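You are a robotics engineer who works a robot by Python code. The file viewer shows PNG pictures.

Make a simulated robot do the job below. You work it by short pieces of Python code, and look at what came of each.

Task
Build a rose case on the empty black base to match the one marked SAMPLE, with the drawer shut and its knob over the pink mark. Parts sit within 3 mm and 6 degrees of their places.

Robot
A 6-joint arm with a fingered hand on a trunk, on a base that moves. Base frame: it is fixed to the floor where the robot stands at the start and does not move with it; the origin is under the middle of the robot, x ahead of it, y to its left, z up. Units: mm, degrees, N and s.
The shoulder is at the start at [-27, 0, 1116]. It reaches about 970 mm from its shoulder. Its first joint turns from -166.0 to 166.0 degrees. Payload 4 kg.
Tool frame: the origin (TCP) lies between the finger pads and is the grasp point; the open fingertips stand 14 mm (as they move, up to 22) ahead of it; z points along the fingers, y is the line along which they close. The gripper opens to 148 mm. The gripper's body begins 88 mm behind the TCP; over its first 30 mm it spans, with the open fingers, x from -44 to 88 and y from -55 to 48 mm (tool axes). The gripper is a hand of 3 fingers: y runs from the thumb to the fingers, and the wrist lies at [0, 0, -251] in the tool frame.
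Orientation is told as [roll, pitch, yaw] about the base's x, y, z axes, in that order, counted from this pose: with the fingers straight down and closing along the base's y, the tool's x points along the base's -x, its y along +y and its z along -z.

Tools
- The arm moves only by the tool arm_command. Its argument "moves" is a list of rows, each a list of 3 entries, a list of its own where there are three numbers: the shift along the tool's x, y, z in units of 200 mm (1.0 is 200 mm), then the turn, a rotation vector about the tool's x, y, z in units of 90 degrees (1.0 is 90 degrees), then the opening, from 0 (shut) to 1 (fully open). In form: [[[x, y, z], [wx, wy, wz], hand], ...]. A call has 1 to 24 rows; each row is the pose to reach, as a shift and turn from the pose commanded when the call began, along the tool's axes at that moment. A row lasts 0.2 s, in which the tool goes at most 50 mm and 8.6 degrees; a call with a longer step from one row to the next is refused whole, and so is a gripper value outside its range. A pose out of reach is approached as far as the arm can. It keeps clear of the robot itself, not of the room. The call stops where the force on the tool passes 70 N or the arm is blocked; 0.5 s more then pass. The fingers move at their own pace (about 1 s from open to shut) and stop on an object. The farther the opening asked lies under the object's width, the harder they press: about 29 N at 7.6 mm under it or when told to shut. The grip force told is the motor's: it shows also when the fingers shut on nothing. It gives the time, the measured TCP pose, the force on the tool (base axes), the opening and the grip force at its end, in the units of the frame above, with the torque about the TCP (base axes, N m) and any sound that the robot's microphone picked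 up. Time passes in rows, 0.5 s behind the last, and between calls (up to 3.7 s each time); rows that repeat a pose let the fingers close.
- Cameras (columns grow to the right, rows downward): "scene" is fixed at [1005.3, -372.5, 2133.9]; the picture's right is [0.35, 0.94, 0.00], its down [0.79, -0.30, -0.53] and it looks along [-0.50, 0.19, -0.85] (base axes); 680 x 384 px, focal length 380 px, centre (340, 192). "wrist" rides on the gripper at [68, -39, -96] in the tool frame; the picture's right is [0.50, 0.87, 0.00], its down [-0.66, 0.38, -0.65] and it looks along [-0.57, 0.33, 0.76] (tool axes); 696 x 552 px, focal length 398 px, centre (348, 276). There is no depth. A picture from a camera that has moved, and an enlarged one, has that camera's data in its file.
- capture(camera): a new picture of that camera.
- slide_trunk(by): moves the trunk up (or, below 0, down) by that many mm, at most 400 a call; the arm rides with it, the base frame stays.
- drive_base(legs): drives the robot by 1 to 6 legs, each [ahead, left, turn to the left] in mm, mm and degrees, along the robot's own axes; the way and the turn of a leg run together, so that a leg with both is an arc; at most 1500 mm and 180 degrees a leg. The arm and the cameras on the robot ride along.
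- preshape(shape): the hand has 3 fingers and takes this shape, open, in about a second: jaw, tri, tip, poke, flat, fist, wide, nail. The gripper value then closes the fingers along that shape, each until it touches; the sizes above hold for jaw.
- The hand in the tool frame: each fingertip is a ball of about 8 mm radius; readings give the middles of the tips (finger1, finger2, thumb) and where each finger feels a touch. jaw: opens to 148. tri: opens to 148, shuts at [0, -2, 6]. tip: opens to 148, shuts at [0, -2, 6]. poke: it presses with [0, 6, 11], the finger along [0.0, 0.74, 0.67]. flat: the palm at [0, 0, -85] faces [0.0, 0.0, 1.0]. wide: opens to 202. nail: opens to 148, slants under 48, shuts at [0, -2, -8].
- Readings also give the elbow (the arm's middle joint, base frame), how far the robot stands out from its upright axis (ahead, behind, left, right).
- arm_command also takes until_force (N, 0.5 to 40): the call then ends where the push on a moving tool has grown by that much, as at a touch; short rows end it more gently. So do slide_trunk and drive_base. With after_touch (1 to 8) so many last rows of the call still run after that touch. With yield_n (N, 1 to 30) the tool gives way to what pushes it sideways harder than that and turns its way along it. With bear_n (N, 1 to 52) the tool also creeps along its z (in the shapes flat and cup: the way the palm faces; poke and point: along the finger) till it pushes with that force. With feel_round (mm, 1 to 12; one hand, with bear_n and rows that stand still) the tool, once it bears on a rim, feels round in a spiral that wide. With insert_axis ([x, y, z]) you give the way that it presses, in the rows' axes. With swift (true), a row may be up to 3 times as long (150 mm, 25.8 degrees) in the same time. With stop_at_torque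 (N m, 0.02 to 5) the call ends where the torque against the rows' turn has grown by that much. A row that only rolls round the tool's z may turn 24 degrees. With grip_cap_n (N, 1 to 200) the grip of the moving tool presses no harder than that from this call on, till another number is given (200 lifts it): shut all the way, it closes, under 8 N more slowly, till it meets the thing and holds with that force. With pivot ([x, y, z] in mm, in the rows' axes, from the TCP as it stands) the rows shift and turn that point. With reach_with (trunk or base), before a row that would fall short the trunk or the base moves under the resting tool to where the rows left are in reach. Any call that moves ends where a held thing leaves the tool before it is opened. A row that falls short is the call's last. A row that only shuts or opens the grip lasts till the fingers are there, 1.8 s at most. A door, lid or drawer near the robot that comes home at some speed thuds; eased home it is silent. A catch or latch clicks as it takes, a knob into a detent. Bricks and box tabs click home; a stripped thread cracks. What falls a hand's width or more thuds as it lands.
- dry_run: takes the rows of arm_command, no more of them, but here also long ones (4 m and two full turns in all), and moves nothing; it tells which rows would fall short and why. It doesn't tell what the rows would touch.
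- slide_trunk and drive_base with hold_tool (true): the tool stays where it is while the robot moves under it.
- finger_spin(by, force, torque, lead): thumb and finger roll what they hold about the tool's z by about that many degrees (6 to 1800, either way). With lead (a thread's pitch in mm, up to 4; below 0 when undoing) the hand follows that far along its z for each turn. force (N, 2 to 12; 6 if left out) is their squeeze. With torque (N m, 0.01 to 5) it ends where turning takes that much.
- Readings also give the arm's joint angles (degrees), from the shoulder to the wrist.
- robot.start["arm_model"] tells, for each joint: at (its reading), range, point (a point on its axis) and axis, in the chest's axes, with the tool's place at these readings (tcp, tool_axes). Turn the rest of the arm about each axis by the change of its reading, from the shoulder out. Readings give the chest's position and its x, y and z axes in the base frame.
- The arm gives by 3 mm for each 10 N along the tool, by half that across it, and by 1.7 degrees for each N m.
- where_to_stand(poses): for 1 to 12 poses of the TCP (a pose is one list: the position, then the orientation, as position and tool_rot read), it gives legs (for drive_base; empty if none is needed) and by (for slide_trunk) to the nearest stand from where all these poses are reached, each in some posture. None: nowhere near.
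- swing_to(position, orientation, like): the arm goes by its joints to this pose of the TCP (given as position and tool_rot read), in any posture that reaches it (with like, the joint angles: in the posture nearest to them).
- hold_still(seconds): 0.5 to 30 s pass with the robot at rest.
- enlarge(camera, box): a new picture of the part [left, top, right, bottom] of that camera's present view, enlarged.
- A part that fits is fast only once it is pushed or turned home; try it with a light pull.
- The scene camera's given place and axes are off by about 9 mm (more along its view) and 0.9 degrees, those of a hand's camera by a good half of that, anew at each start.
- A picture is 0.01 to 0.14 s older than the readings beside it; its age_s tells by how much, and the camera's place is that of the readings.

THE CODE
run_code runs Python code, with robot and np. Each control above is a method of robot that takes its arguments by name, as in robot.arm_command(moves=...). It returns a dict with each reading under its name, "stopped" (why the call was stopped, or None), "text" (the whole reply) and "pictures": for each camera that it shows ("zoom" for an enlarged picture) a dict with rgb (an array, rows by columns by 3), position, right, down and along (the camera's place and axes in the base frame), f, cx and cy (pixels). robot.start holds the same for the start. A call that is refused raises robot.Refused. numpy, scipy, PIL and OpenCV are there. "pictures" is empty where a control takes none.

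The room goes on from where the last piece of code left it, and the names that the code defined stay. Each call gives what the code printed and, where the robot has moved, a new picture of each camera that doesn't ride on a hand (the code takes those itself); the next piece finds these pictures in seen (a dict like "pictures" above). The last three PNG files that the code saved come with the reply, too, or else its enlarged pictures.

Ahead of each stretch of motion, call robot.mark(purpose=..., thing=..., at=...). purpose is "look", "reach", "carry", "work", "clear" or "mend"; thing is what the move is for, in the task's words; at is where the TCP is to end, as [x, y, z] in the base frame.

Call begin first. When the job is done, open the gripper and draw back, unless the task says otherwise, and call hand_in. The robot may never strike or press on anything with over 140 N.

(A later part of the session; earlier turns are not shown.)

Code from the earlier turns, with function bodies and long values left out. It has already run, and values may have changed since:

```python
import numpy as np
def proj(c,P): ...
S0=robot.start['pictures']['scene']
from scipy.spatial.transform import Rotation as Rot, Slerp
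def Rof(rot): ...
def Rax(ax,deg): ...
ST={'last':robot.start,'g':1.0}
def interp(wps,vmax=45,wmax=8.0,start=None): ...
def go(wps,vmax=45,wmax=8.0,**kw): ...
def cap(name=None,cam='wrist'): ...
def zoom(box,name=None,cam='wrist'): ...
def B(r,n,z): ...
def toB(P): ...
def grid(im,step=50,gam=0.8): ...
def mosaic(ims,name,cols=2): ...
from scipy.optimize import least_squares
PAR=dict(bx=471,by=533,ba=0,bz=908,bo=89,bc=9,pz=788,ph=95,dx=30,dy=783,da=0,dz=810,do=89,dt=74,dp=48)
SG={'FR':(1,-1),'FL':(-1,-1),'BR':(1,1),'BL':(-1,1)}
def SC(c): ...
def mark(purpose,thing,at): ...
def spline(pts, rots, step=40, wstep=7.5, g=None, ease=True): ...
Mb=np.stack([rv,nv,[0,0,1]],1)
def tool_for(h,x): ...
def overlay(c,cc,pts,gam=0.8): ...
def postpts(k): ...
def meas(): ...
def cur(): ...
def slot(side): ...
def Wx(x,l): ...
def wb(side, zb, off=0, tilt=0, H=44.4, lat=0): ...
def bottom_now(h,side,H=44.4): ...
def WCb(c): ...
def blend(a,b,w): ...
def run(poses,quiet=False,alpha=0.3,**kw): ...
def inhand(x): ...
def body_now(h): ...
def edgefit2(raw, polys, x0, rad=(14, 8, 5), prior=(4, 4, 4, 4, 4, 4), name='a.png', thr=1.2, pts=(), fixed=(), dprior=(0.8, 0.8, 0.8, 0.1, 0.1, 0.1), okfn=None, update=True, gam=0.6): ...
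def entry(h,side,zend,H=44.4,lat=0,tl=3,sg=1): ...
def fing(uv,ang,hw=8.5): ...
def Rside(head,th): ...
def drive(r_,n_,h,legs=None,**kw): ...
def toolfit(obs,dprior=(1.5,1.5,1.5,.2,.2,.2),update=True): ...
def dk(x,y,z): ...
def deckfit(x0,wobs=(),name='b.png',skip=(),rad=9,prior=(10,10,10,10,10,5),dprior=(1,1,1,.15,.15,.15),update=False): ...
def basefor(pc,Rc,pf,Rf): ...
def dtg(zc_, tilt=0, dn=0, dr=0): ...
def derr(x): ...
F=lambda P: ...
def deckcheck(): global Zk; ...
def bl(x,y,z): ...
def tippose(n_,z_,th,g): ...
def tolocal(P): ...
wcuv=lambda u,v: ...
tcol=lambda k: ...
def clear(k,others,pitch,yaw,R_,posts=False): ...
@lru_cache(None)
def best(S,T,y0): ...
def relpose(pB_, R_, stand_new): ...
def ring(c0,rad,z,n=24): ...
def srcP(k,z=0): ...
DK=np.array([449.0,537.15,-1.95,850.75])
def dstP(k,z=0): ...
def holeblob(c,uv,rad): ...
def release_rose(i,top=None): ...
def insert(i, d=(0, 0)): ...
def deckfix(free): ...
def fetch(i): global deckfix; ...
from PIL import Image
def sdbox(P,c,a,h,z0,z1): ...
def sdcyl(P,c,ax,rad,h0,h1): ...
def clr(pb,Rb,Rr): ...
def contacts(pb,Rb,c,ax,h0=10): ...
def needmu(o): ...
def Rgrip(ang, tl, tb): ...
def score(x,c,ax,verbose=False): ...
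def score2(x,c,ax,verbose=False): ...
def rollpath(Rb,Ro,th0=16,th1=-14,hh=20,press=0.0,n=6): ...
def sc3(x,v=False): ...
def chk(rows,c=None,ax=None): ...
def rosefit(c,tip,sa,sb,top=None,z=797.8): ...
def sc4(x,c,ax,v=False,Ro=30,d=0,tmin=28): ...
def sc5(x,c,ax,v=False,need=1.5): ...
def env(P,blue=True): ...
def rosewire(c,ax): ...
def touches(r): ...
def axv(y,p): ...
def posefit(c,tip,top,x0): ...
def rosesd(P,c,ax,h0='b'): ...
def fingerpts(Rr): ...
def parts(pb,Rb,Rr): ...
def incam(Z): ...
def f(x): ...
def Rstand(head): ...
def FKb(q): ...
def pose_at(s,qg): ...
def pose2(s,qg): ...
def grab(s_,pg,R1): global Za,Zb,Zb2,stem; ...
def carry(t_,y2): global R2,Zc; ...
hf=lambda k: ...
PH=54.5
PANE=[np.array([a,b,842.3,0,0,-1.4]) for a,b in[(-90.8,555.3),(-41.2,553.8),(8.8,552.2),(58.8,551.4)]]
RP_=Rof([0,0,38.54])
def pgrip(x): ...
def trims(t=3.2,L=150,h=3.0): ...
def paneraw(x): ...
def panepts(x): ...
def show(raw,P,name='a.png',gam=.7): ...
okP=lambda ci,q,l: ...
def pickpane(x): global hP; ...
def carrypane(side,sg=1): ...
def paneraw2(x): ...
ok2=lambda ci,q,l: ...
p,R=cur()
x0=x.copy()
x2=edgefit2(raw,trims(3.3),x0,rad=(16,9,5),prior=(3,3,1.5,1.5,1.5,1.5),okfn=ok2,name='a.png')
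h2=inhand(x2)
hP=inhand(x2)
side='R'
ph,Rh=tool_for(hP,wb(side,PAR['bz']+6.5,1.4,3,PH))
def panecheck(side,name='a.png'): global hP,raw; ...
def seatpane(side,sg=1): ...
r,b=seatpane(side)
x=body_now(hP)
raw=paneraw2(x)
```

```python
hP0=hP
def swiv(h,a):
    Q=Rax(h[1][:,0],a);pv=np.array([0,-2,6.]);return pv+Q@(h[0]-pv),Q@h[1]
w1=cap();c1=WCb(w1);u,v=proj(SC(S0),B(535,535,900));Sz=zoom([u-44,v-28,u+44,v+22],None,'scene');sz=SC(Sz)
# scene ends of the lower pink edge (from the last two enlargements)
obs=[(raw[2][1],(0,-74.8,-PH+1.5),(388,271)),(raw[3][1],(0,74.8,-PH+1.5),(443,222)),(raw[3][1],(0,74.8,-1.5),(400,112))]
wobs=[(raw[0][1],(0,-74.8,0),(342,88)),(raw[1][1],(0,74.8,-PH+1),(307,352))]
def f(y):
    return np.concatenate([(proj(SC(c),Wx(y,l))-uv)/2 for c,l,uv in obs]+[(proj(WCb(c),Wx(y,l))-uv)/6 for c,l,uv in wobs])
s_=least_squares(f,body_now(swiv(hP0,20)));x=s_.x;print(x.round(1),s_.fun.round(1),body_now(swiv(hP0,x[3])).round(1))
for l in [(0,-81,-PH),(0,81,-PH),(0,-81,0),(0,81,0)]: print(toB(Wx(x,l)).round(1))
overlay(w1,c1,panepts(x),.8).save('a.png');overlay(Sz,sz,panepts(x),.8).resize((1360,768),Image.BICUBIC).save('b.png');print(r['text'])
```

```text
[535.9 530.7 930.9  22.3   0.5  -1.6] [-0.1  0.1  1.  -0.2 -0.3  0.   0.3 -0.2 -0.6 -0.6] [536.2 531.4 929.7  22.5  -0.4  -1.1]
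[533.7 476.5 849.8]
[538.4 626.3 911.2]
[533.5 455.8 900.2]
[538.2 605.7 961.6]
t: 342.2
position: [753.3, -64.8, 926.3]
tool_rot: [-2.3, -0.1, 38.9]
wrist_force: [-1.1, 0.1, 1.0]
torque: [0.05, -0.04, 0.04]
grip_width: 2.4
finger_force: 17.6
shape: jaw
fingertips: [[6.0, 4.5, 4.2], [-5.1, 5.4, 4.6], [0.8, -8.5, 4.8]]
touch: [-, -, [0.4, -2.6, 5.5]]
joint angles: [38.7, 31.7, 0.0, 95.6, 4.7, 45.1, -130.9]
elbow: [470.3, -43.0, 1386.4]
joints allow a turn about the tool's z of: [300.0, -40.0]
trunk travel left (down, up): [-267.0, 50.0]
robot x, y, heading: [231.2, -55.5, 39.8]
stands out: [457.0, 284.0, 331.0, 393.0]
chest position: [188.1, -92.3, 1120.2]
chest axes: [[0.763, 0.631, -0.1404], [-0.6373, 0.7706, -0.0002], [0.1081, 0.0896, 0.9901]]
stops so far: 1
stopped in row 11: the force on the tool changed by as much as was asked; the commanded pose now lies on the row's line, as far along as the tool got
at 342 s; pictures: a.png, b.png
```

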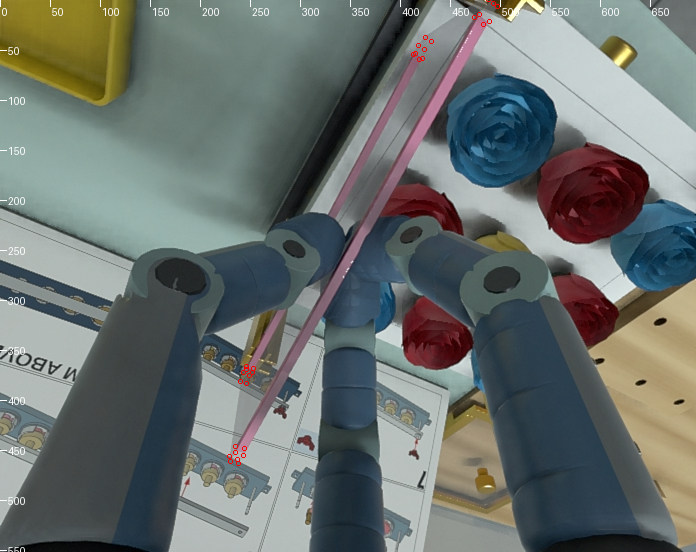

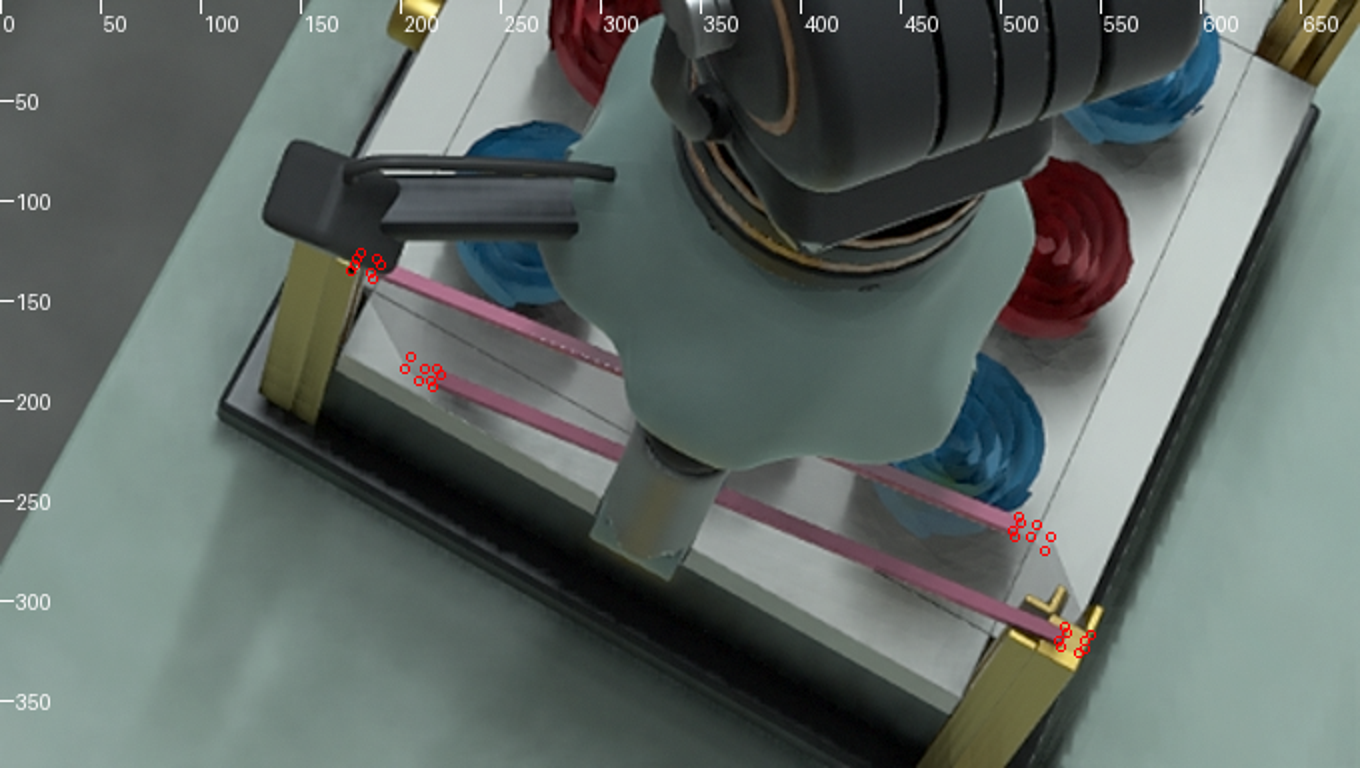

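```python
hP=inhand(x);b=bottom_now(hP,'R',PH);print(b.round(1))
def wbk(zk,yk,t,lat=0):
    # pose from the back lower corner's height and place along the slot
    tr=np.radians(t);return wb(side,zk-81*np.sin(tr),yk-81*np.cos(tr),t,PH,lat)
zk0=b[2]+81*np.sin(np.radians(b[3]));yk0=b[1]+81*np.cos(np.radians(b[3]));print(zk0,yk0)
ks=[(zk0+2.5,yk0+.3,b[3]-.3),(zk0+5,yk0+.5,20),(zk0+8,yk0,15.5),(zk0+11,yk0-1.5,10.5),(zk0+12,yk0-4,6.5),(923,84.5,4.5),(921.5,82.4,4)]
rows=[(*tool_for(hP,wbk(*k,lat=b[0]*max(0,1-i/3))),0) for i,k in enumerate(ks)]
for k in ks:
    X=wbk(*k);print([np.round(Rot.from_euler('z',-PAR['ba'],degrees=True).apply(toB(Wx(X,l))-np.r_[slot(side),0])[1:],1).tolist() for l in[(0,-81,0),(0,-81,-PH),(0,81,-PH)]])
p,R=cur();print([(round(np.linalg.norm(a[0]-c[0]),1),round(np.degrees(Rot.from_matrix(a[1].T@c[1]).magnitude()),1)) for a,c in zip([(p,R)]+rows,rows)]);chk([(a,c,0) for a,c,_ in rows])
mark('mend','clear pane',rows[-1][0]);r=run(rows)
b=panecheck(side)
```

```text
[ -0.2  16.8 880.5  22.3   0.5  -0.2]
911.1897908434171 91.77722612694382
[[-78.5, 903.6], [-58.1, 853.1], [92.1, 913.7]]
[[-78.6, 912.0], [-60.0, 860.8], [92.3, 916.2]]
[[-78.9, 928.4], [-64.3, 875.9], [91.8, 919.2]]
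[[-78.9, 946.3], [-69.0, 892.7], [90.3, 922.2]]
[[-79.4, 959.0], [-73.2, 904.9], [87.8, 923.2]]
[[-81.3, 964.6], [-77.0, 910.3], [84.5, 923.0]]
[[-83.0, 964.6], [-79.2, 910.2], [82.4, 921.5]]
[(np.float64(3.0), np.float64(0.6)), (np.float64(5.7), np.float64(2.0)), (np.float64(10.1), np.float64(4.5)), (np.float64(10.7), np.float64(5.0)), (np.float64(6.9), np.float64(4.0)), (np.float64(3.3), np.float64(2.0)), (np.float64(1.9), np.float64(0.5))]
[(30.7, None), (36.0, None), (45.2, None), (55.1, None), (61.4, None), (63.8, None), (62.9, None)]
  track err [ 0.49  0.28 -0.46] [ 0.02  0.27 -0.09]
t 343.9 B [534.3 534.9 963.6] rot [-2.3, 18.2, 39.2] F [-0.   0.9 -0.4] T [ 0.03  0.04 -0.01] w 2.4 ff 18.2 J [34.2, 37.9, 0.0, 78.0, -7.8, 71.5, -120.9] 
    {'touch': [None, None, [0.2, -2.7, 5.1]]}
fit [535.87 532.97 971.09   2.32  -0.1   -1.86] tool corr [-0.15 -0.76 -0.83 -0.08  0.18 -0.27] inl [(76, 79), (38, 43), (59, 65), (44, 48)]
in hand [ 4.1 -2.2 -6.4] bottom [  0.22   0.58 916.64   2.32  -0.1   -0.49]
at 344 s; pictures: scene, a.png
```

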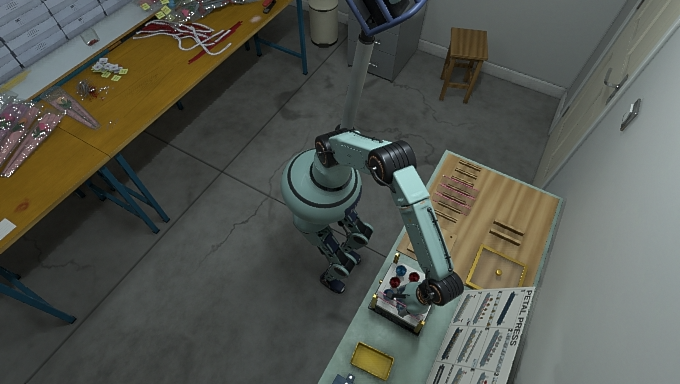

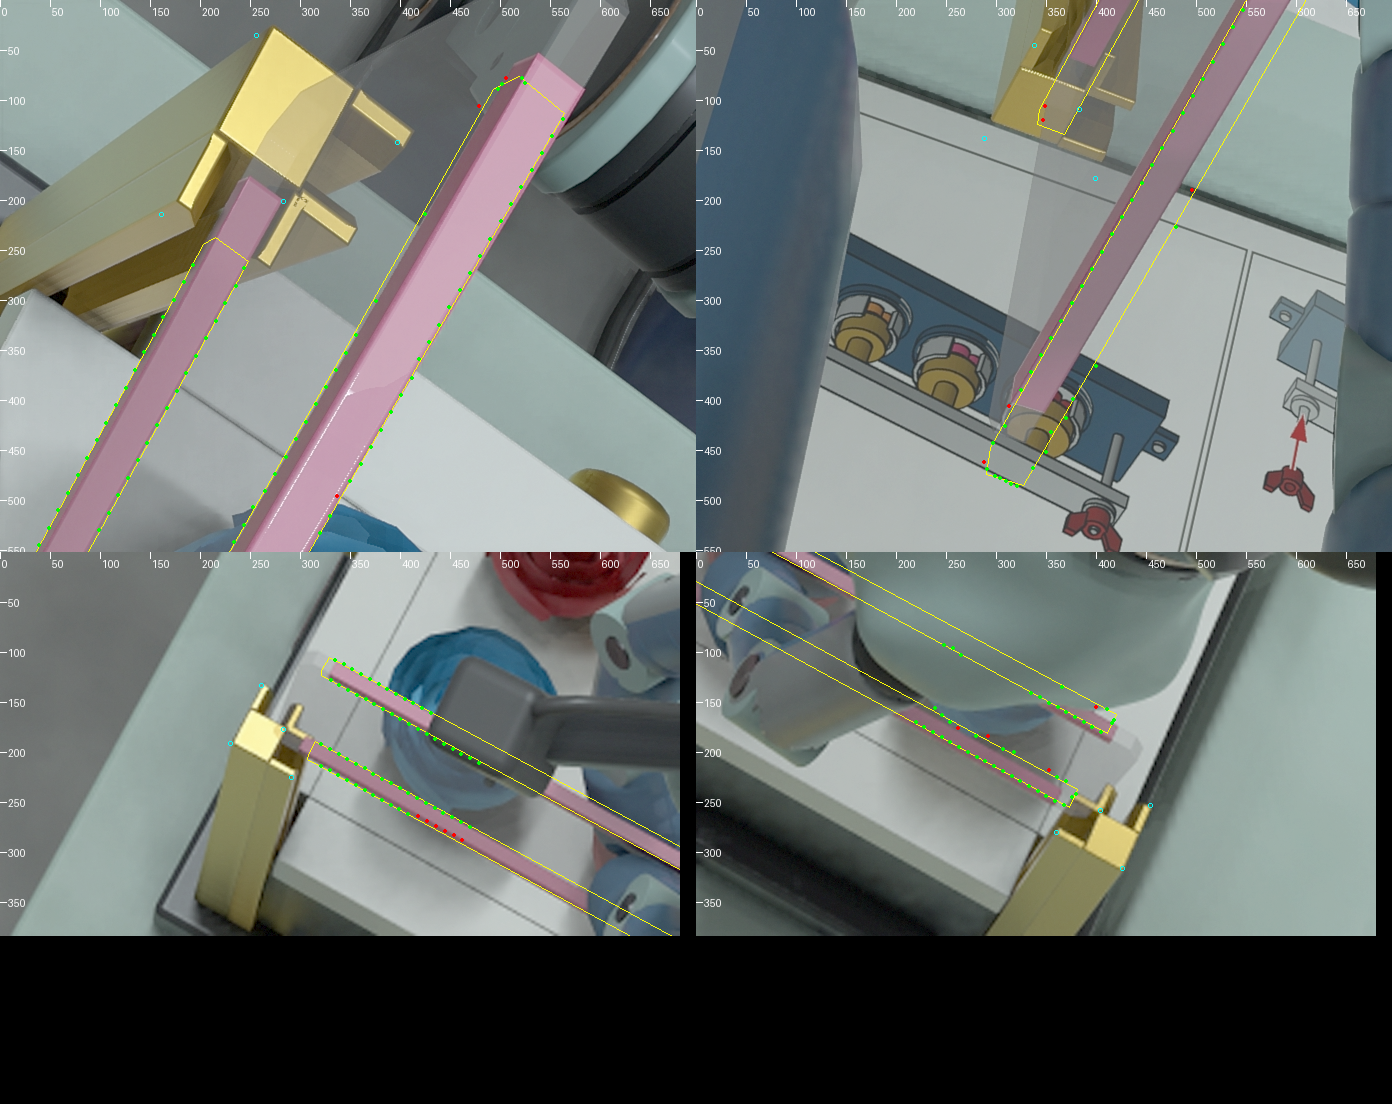

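```python
print(SG)
kFR=[k for k in SG if tuple(SG[k])==(1,-1)][0];kBR=[k for k in SG if tuple(SG[k])==(1,1)][0]
pf,pb_=postpts(kFR),postpts(kBR)
fixed=[(0,pf[0],np.array([273,28.])),(0,pf[1],np.array([300,193.])),(0,pf[2],np.array([412,132.])),(0,pf[3],np.array([178,205.])),(1,pb_[0],np.array([296,122.])),(1,pb_[2],np.array([409,160.])),(1,pb_[1],np.array([387,92.]))]
for ci,P,uv in fixed: print(proj(WCb(raw[ci][1]),P).round(),uv)
fixed=[k for k in fixed if np.linalg.norm(proj(WCb(raw[k[0]][1]),k[1])-k[2])<32]
toolfit([(raw[ci][1],P,uv) for ci,P,uv in fixed])
obs=[(raw[2][1],(0,-74.8,-1.5),(327,113)),(raw[2][1],(0,-74.8,-PH+1.5),(303,190)),(raw[3][1],(0,74.8,-1.5),(415,183)),(raw[3][1],(0,74.8,-PH+1.5),(362,243))]
wobs=[(raw[0][1],(0,-74.8,0),(561,71)),(raw[0][1],(0,-74.8,-PH+3),(268,189)),(raw[1][1],(0,74.8,0),(333,412)),(raw[1][1],(0,74.8,-PH+3),(384,63))]
s_=least_squares(f,body_now(hP));x=s_.x;print(x.round(1),s_.fun.round(1))
x2=edgefit2(raw,trims(3.3,149.6),x,rad=(12,7,5),prior=(2,2,1,1,1,1),okfn=lambda ci,q,l: ok2(ci,q,l) and not(ci==3 and l[2]>-20 and l[1]<62),fixed=fixed,name='a.png');hP=inhand(x2);b=bottom_now(hP,side,PH);print('in hand',hP[0].round(1),'bottom',b.round(2))
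```

```text
{'FR': (1, -1), 'FL': (-1, -1), 'BR': (1, 1), 'BL': (-1, 1)}
[257.  36.] [273.  28.]
[284. 201.] [300. 193.]
[398. 143.] [412. 132.]
[161. 214.] [178. 205.]
[289. 139.] [296. 122.]
[400. 178.] [409. 160.]
[383. 109.] [387.  92.]
toolfit [ 0.6   1.41  1.39  0.15 -0.    0.31] res [ 0.5 -1.1 -1.4 -0.8  0.7  2.4 -0.7 -1.   0.3 -0.7 -2.7  1.2  3.5  0.4] [534.56 536.31 965.  ]
[536.3 534.  970.   -1.6   0.4  -1.2] [ 0.5  1.5 -1.5  0.1  0.1 -1.   0.1  0.5  0.8  0.1  0.7  0.9 -0.8 -0.6
  0.1  0.5]
fit [536.36 534.62 970.26  -2.13   0.03  -1.  ] tool corr [ 0.02  0.32  0.23 -0.15  0.04 -0.1 ] inl [(114, 114), (60, 60), (64, 68), (49, 50)]
in hand [ 3.5 -2.  -4.1] bottom [  0.54  -1.99 915.8   -2.13   0.03   0.37]
at 344 s; pictures: a.png
```

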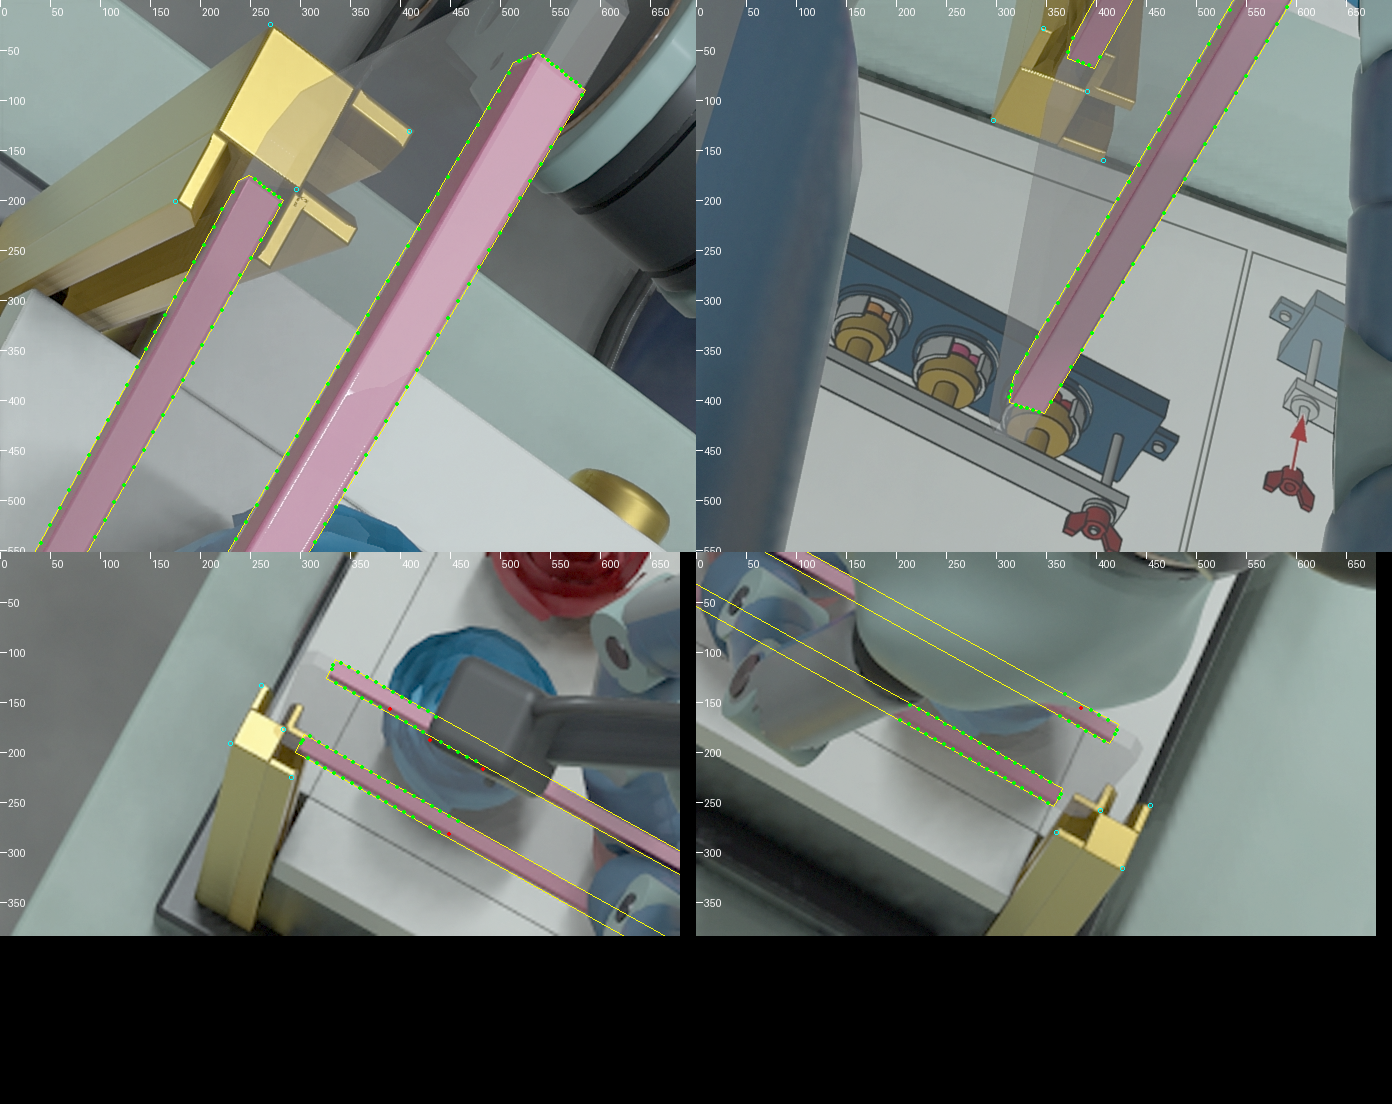

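```python
def enter2(side,sg):
    bz=PAR['bz'];W=lambda dz,off,t:(*tool_for(hP,wb(side,bz+dz,sg*off,sg*t,PH)),0)
    rows=[W(6,1.9,3.3),W(2.5,1.8,3.5),W(-1.3,1.6,3.5),W(-1.6,-.5,3.5),W(-1.8,-2.3,3.2),W(-2.8,-2.3,2.5),W(-5.5,-2.2,2.2),W(-9,-1.8,2.0)]
    r=run(rows,until_force=6,alpha=0);return r
r=enter2('R',-1);b=panecheck('R')
```

```text
track err [ 0.65 -1.52 -1.23] [-0.08 -0.16 -0.25]
t 345.9 B [535.2 538.3 946.7] rot [-2.5, 18.1, 38.4] F [-0.5 -1.9  0.9] T [-0.01 -0.   -0.03] w 2.4 ff 17.6 J [33.8, 39.6, 0.0, 77.9, -7.9, 70.0, -119.8] 
    {'touch': [None, None, [0.2, -2.8, 4.4]]}
fit [536.06 537.77 952.42  -2.98   0.12  -1.68] tool corr [ 0.17 -0.45 -0.03 -0.09 -0.05 -0.31] inl [(113, 114), (66, 66), (68, 69), (58, 60)]
in hand [ 3.5 -2.  -4. ] bottom [  0.05   0.36 897.99  -2.98   0.12  -0.31]
at 346 s; pictures: scene, a.png
```

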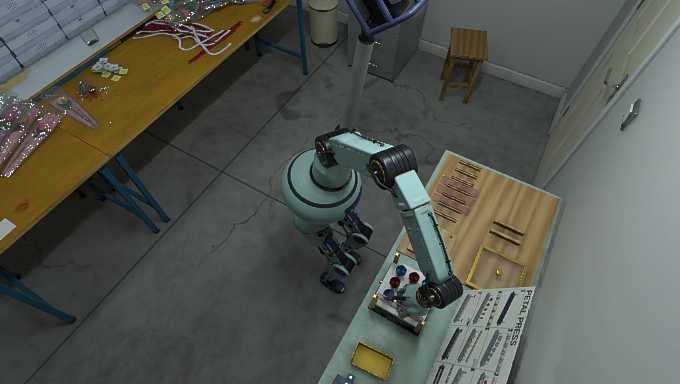

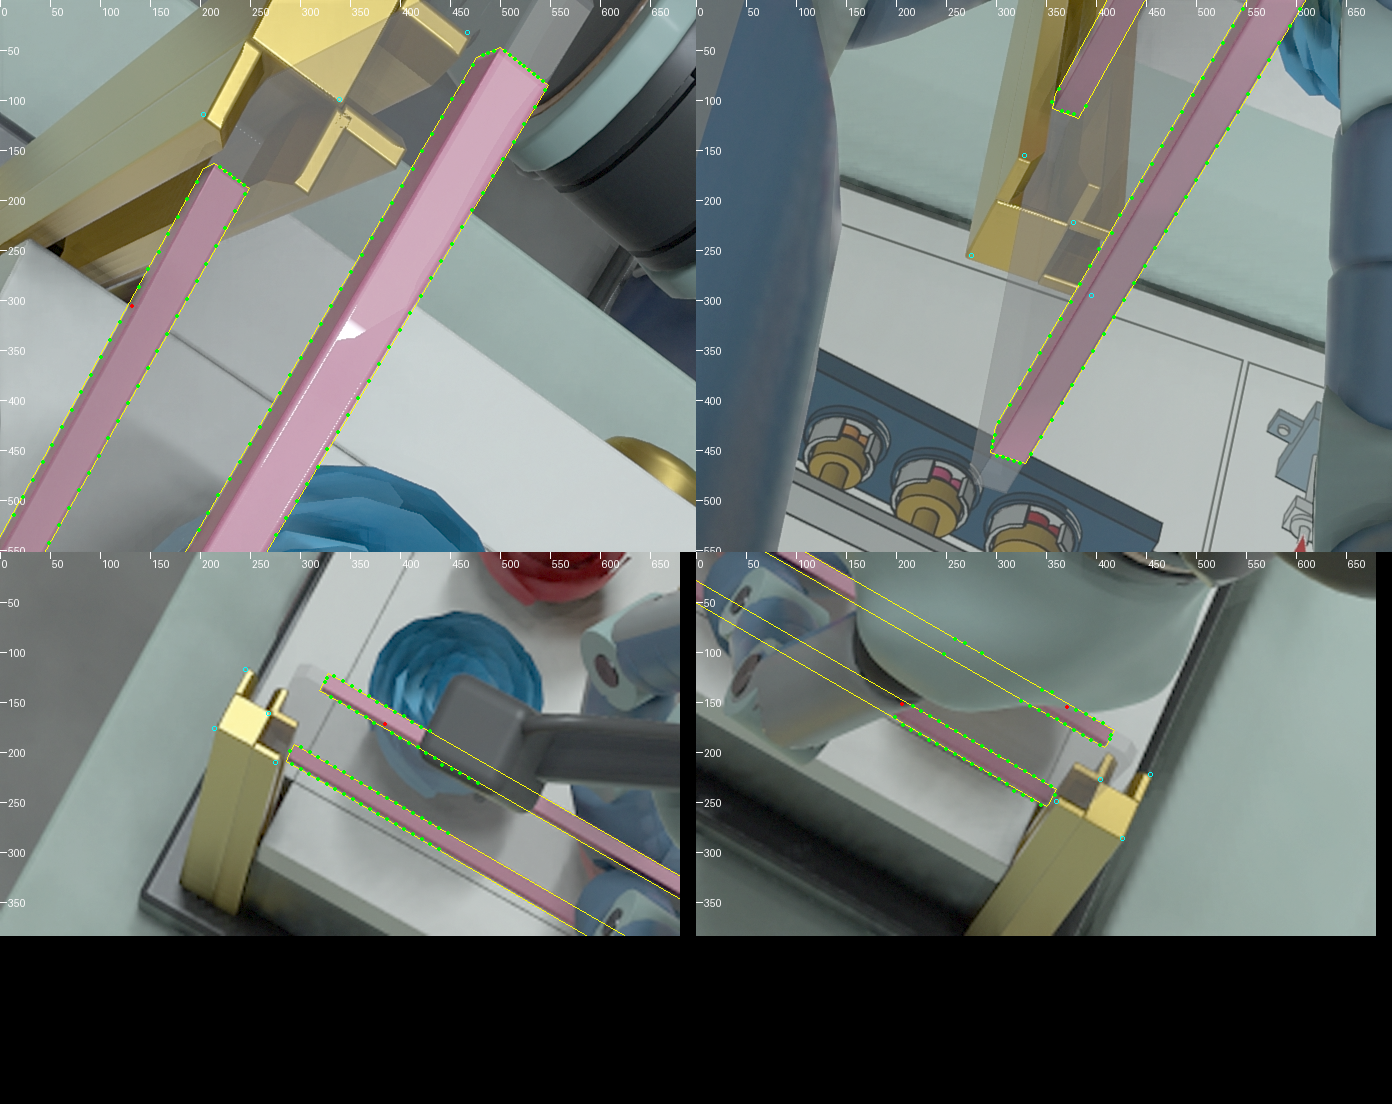

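```python
def down2(side,sg,t0=-0.5):
    bz=PAR['bz'];W=lambda zb,off,t:(*tool_for(hP,wb(side,zb,sg*off,sg*t,PH)),0)
    rows=[W(bz-14,-.3,1.5),W(bz-21,0,.4)]+interp([W(DK[3]+4,0,t0)],10,start=W(bz-21,0,.4))+[W(DK[3]+.5,0,t0),W(DK[3]-2.5,0,t0)]
    r=run(rows,until_force=5,alpha=0);print('bottom',bottom_now(hP,side,PH).round(1));return r
r=down2('R',-1);b=panecheck('R')
```

```text
t 348.8 B [534.7 536.7 900.4] rot [-2.5, 14.7, 38.9] F [-0.6  0.1  1.3] T [-0.01 -0.02 -0.02] w 2.4 ff 17.6 J [34.4, 41.1, 0.0, 83.1, -6.5, 60.2, -120.4] STOP stopped in row 8: the force on the tool changed by as much as was asked; the commanded pose now lies on the row's line, as far along as the tool got
    {'touch': [None, None, [-0.2, -3.2, 4.3]]}
bottom [  0.8   0.3 850.4   0.5   0.    0.1]
fit [535.86 534.51 905.13   0.47  -0.2   -1.56] tool corr [-0.63  0.11  0.31  0.01  0.03  0.11] inl [(109, 113), (61, 67), (50, 54), (43, 57)]
in hand [ 3.5 -1.9 -3.9] bottom [  0.25   0.37 850.63   0.47  -0.2   -0.19]
at 349 s; pictures: scene, a.png
```

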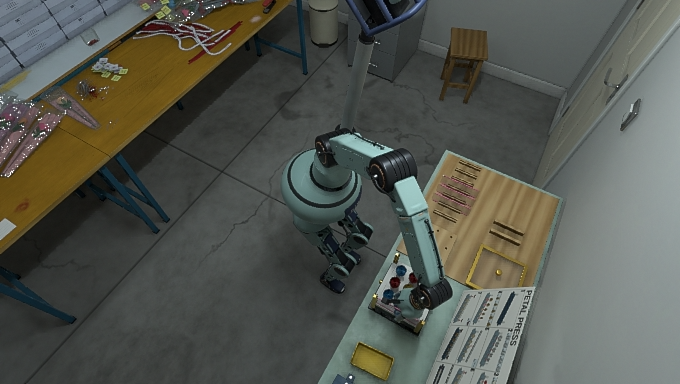

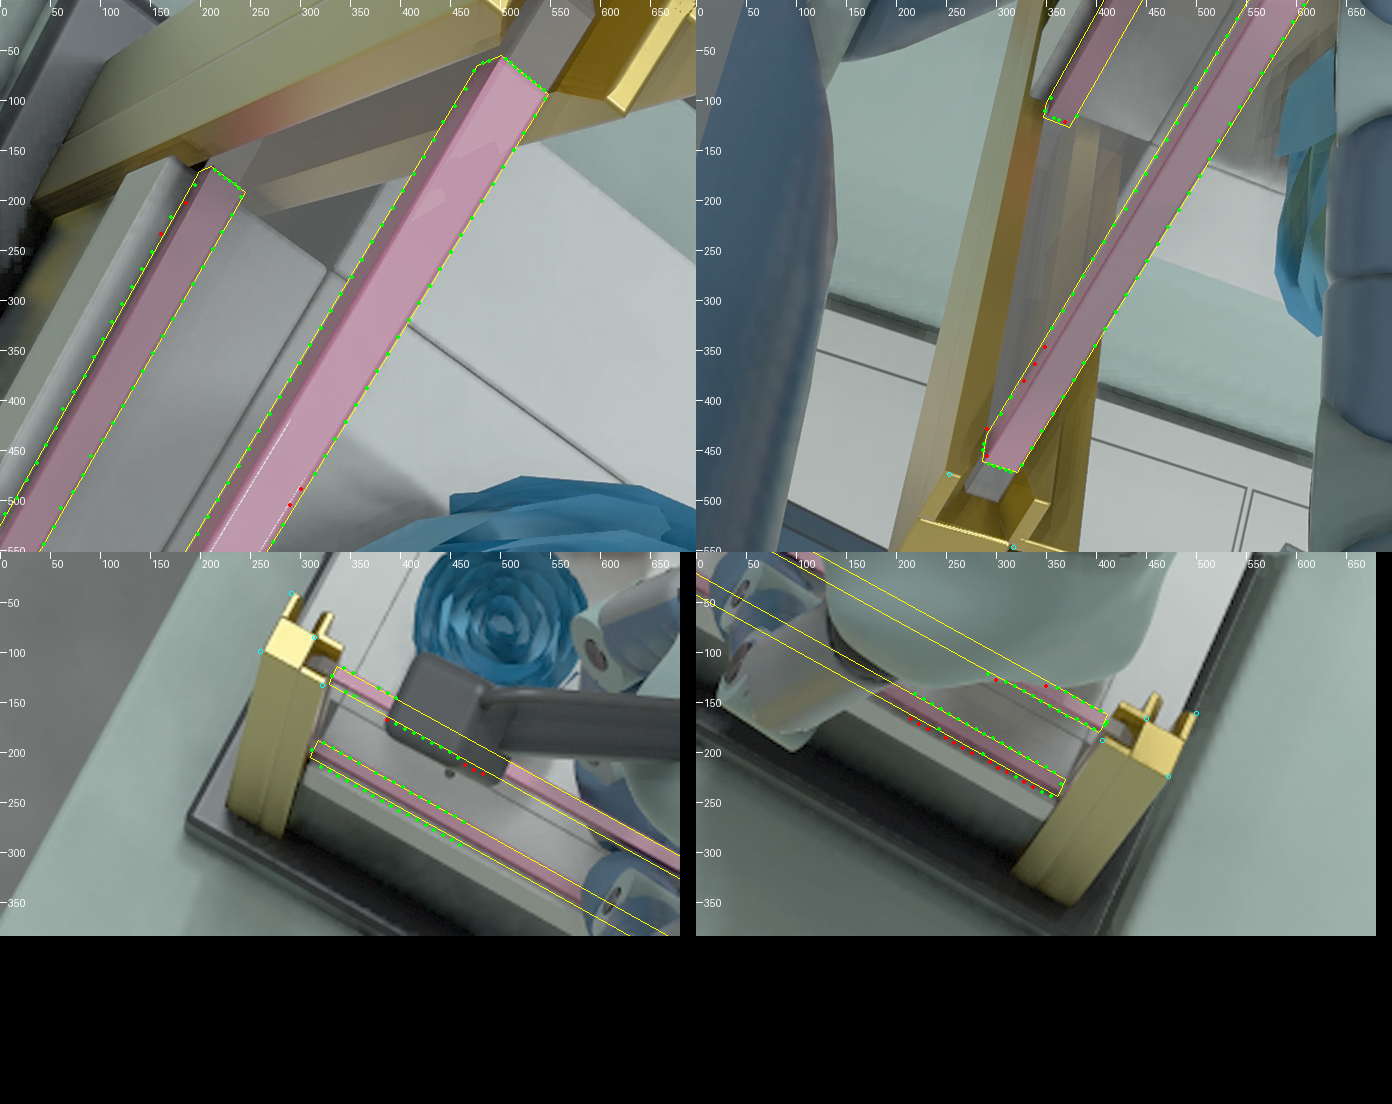

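```python
def letgo():
    p,R=cur();d=R[:,1]*2.0;mark('clear','clear pane',p+[0,0,40])
    r=run([(p+d*.3,R,.08),(p+d,R,.16),(p+d+[0,0,3],R,.17),(p+d+[0,0,14],R,.17),(p+d+[0,0,34],R,.17)],quiet=True);return r
def topane(i):
    global raw
    p,R=cur();pg=pgrip(PANE[i]);mark('reach','clear pane',pg)
    d=(pg-p)*[1,1,0];L_=np.linalg.norm(d);d/=L_;p0=p*[1,1,0]
    rows=spline([p,p0+d*30+[0,0,953],p0+d*L_*.55+[0,0,955],pg-d*25+[0,0,70],pg+[0,0,36]],[R,R,RP_,RP_,RP_],46,7.5,[.17]*5);print('clear',min(clr(toB(a),Mb.T@b,[21]*3) for a,b,g in rows).round())
    r=run(rows);x=PANE[i].copy();x[0]-=1.3;x[1]-=.5;x[2]=841.8;raw=paneraw(x)
    x=edgefit2(raw,trims(3.3,149.6),x,rad=(20,10,5),prior=(3,3,1.5,.1,.4,1.5),okfn=okP,name='a.png');print(x-PANE[i]);return x
r=letgo();x=topane(2)
Sz=zoom([365,255,450,340],None,'scene');grid(Sz['rgb']).save('b.png')
```

```text
clear 38.0
  track err [ 2.25 -1.89 -2.55] [-0.02 -0.23  0.43]
t 354.4 B [  8.8 550.2 873.4] rot [-0.2, 0.0, 39.0] F [ 0.7 -0.4  0.3] T [-0.    0.01  0.02] w 24.4 ff 0.0 J [-23.6, 29.3, 0.0, 110.3, -6.3, 33.3, -60.6] 
fit [  8.17 551.49 842.58   0.02  -0.    -1.62] tool corr [-0.49  0.03  0.06 -0.01  0.01  0.02] inl [(41, 41), (41, 41), (42, 43), (46, 46)]
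[-0.63 -0.71  0.28  0.02 -0.   -0.22]
at 354 s; pictures: scene, a.png, b.png
```

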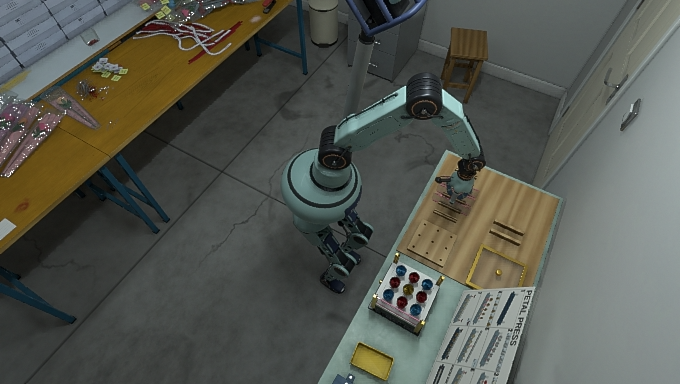

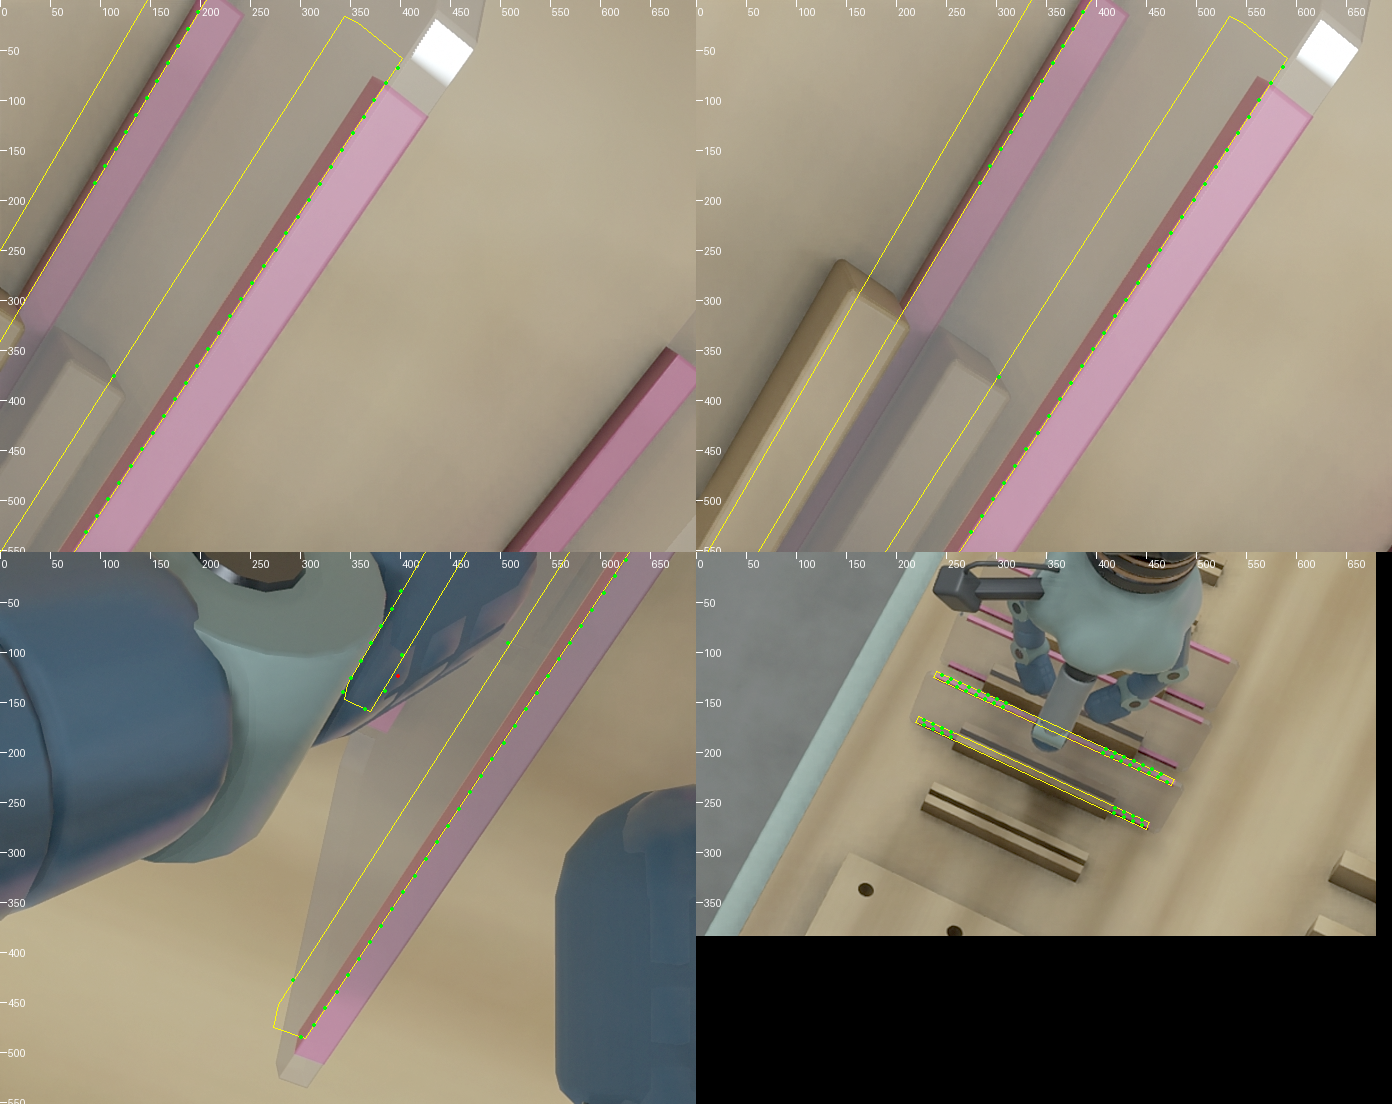

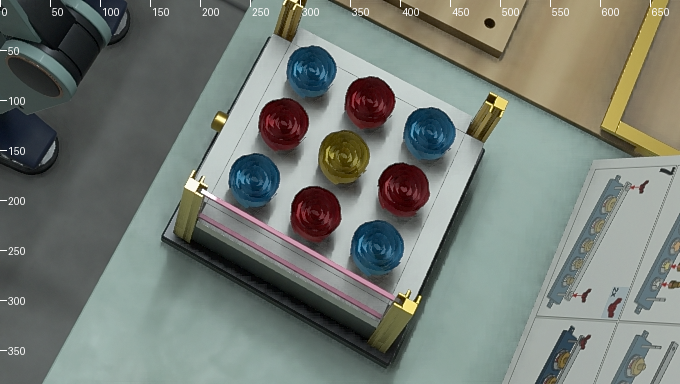

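```python
def resync():
    r=ST['last'];ST['cmd']=blend(meas(),(np.array(r['position']),Rof(r['tool_rot'])),.5)
resync();print(toB(cur()[0]))
x=PANE[2].copy();x[0]-=1.0;x[2]=842.0
x=edgefit2(raw,trims(3.3,149.6),x,rad=(26,12,5),prior=(3,3,1.5,.1,.4,1.5),okfn=okP,name='a.png');print(x-PANE[2])
```

```text
[  8.66 550.37 873.75]
fit [  7.3  551.55 841.49   0.13   0.5   -1.44] tool corr [-0.07  0.05  0.19 -0.12 -0.03  0.01] inl [(79, 91), (80, 92), (71, 77), (46, 46)]
[-1.5  -0.65 -0.81  0.13  0.5  -0.04]
at 354 s; pictures: a.png
```

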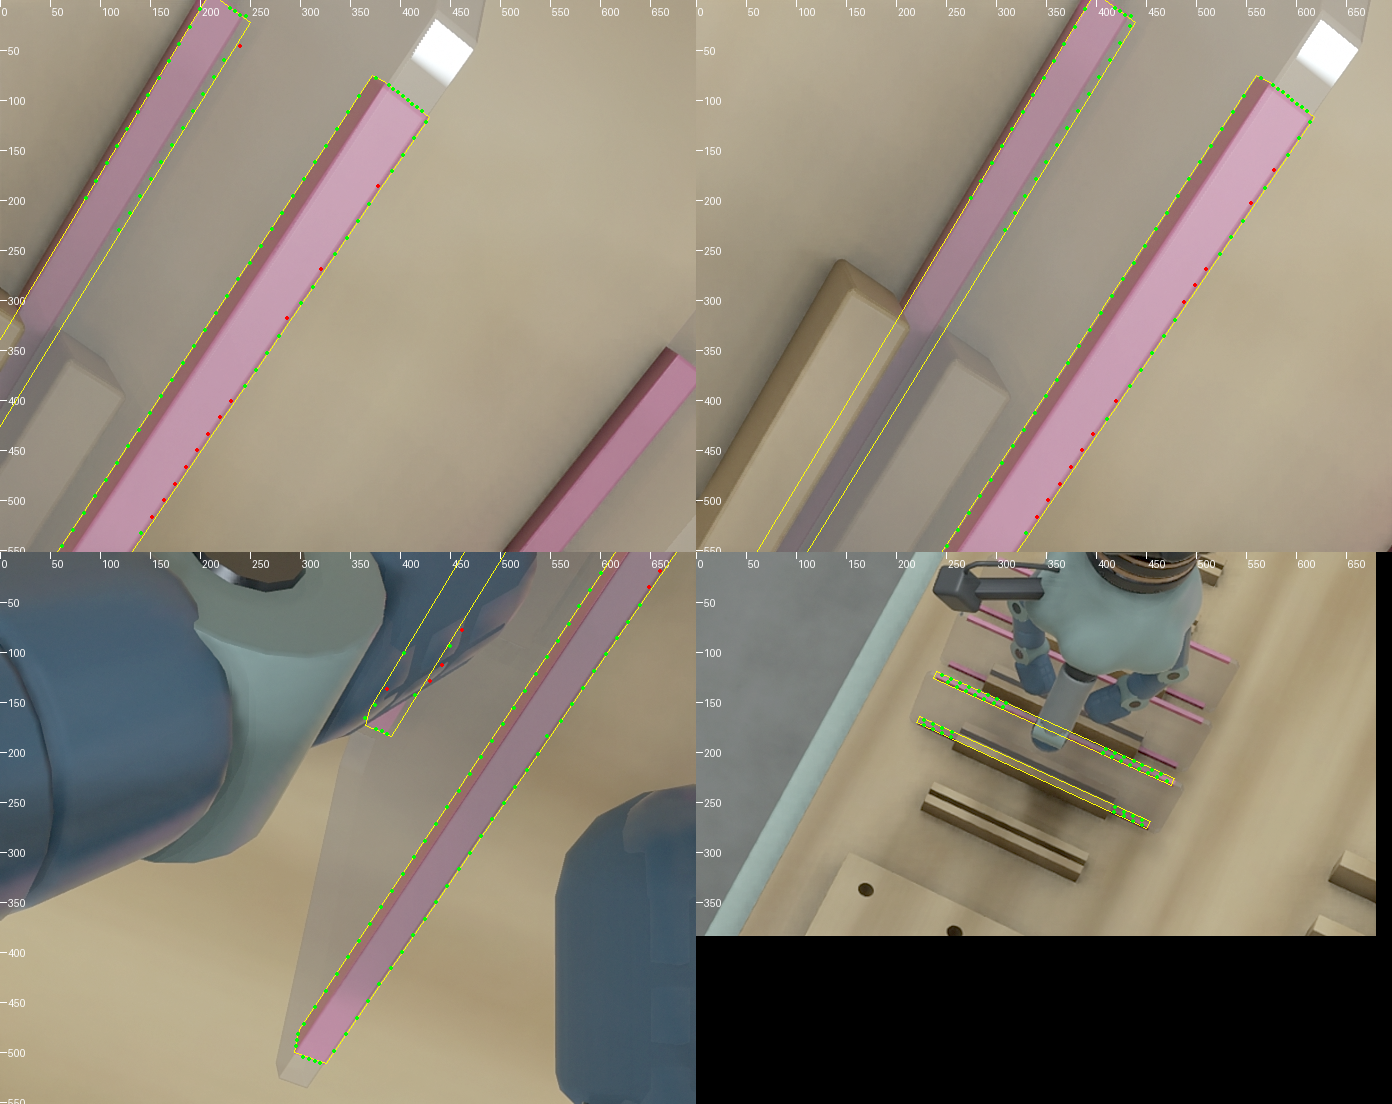

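```python
ST['wang']={'B':-90,'F':-90}
def takepane(x,side):
    global hP
    r=pickpane(x);assert r['grip_width']<6 and r.get('touch')
    hP=(hP[0]+np.array([.3,.1,-.8]),hP0[1])
    r=carrypane(side,-1);resync() if np.linalg.norm(cur()[0]-meas()[0])>2.5 else None
    return r
side='B';r=takepane(x,side)
def panecheck(side,name='a.png',rad=(14,8,5),ok=None):
    global raw,hP
    x=body_now(hP);raw=paneraw2(x);x2=edgefit2(raw,trims(3.3,149.6),x,rad=rad,prior=(2,2,1,1,1,1),okfn=ok or ok2,name=name);hP=inhand(x2);b=bottom_now(hP,side,PH);print('in hand',hP[0].round(1),'bottom',b.round(2));return b
keep=(ST['cmd'],hP);b=panecheck(side,rad=(22,10,5))
```

```text
track err [ 0.1  -0.43 -0.87] [ 0.09 -0.13 -0.07]
t 357.3 B [  4.9 550.6 838.7] rot [-0.1, -0.1, 38.4] F [ 0.9 -0.  -0.1] T [-0.03 -0.02  0.  ] w 11.6 ff 17.9 J [-23.9, 33.8, 0.0, 109.7, -7.1, 29.4, -59.0] 
    {'touch': [None, None, [0.1, -4.5, 3.0]]}
[[5.7, 3.8, 1.1], [-4.9, 3.7, 2.1], [-0.7, -9.8, 4.3]] [None, None, [0.1, -4.5, 3.0]]
in hand [-0.1 -2.4 -2.2]
Traceback (most recent call last):
  File "code187", line 8, in <module>
    side='B';r=takepane(x,side)
               ~~~~~~~~^^^^^^^^
  File "code187", line 4, in takepane
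    r=pickpane(x);assert r['grip_width']<6 and r.get('touch')
                         ^^^^^^^^^^^^^^^^^^^^^^^^^^^^^^^^^^^^
AssertionError
at 357 s; pictures: scene
```

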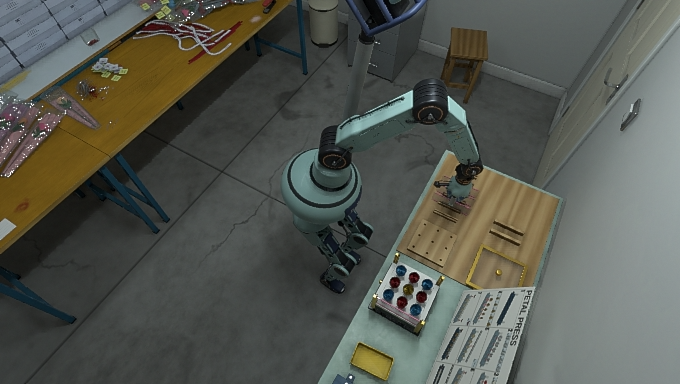

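```python
w1=cap();Z1=zoom([250,180,450,339]);mosaic([overlay(w1,WCb(w1),panepts(x),.7),grid(Z1['rgb'],gam=.6)],'a.png');print(ST['last']['text'])
u,v=proj(SC(S0),cur()[0]);Sz=zoom([u-25,v-16,u+25,v+12],None,'scene');grid(Sz['rgb']).save('b.png')
```

```text
t: 357.3
position: [424.9, 350.2, 838.7]
tool_rot: [-0.1, -0.1, 38.4]
wrist_force: [1.1, -0.8, -0.1]
mean force: [0.59, -0.74, -0.08]
torque: [-0.03, 0.01, 0.0]
grip_width: 11.6
finger_force: 17.9
shape: jaw
fingertips: [[5.7, 3.8, 1.1], [-4.9, 3.7, 2.1], [-0.7, -9.8, 4.3]]
touch: [-, -, [0.1, -4.5, 3.0]]
joint angles: [-23.9, 33.8, 0.0, 109.7, -7.1, 29.4, -59.0]
elbow: [350.7, 165.2, 1373.4]
joints allow a turn about the tool's z of: [230.0, -110.0]
trunk travel left (down, up): [-267.0, 50.0]
robot x, y, heading: [231.2, -55.5, 39.8]
stands out: [469.0, 284.0, 331.0, 260.0]
chest position: [188.4, -92.3, 1120.2]
chest axes: [[0.7629, 0.631, -0.1405], [-0.6373, 0.7706, 0.0], [0.1083, 0.0896, 0.9901]]
stops so far: 1
at 357 s; pictures: a.png, b.png
```

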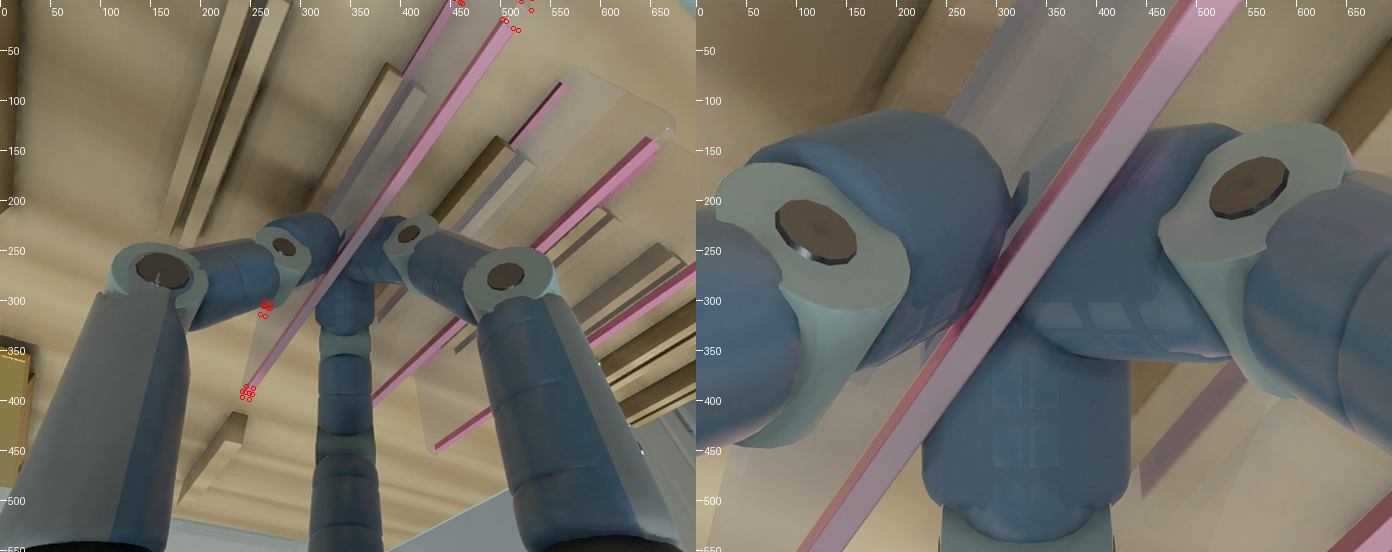

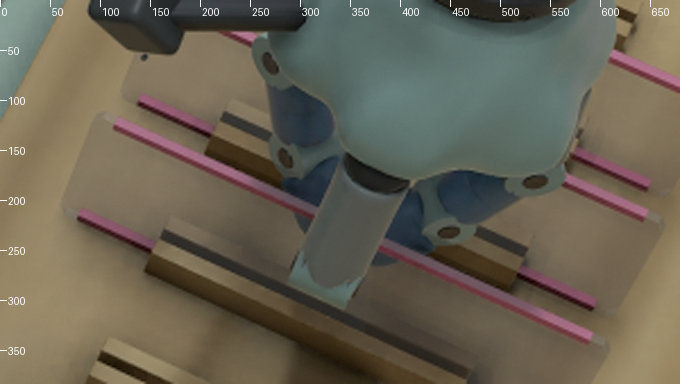

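```python
p,R=cur();pg=p+[0,0,-2.0]+R[:,1]*.5;mark('mend','clear pane',pg)
r=run([(p,R,.13),(p,R,.15),(pg,R,.15),(pg,R,.15)]+[(pg,R,0)]*5,grip_cap_n=20);print(r['fingertips'],r.get('touch'));hP=inhand(x);print(hP[0])
Z1=zoom([250,180,450,339]);grid(Z1['rgb'],gam=.6).save('a.png')
```

```text
track err [-1.31  1.47 -0.65] [ 0.01 -0.14 -0.06]
t 360.7 B [  3.  552.6 836.7] rot [-0.1, -0.1, 38.4] F [ 0.1 -0.1  0.2] T [-0.01 -0.02 -0.02] w 3.0 ff 20.1 J [-24.0, 34.2, 0.0, 109.3, -7.1, 29.3, -58.9] 
    {'touch': [None, None, [1.2, -5.5, 5.6]]}
[[4.2, 2.8, 4.6], [-5.4, 3.0, 5.9], [0.2, -9.9, 4.6]] [None, None, [1.2, -5.5, 5.6]]
[ 0.3  -3.3  -4.43]
at 361 s; pictures: scene, a.png
```

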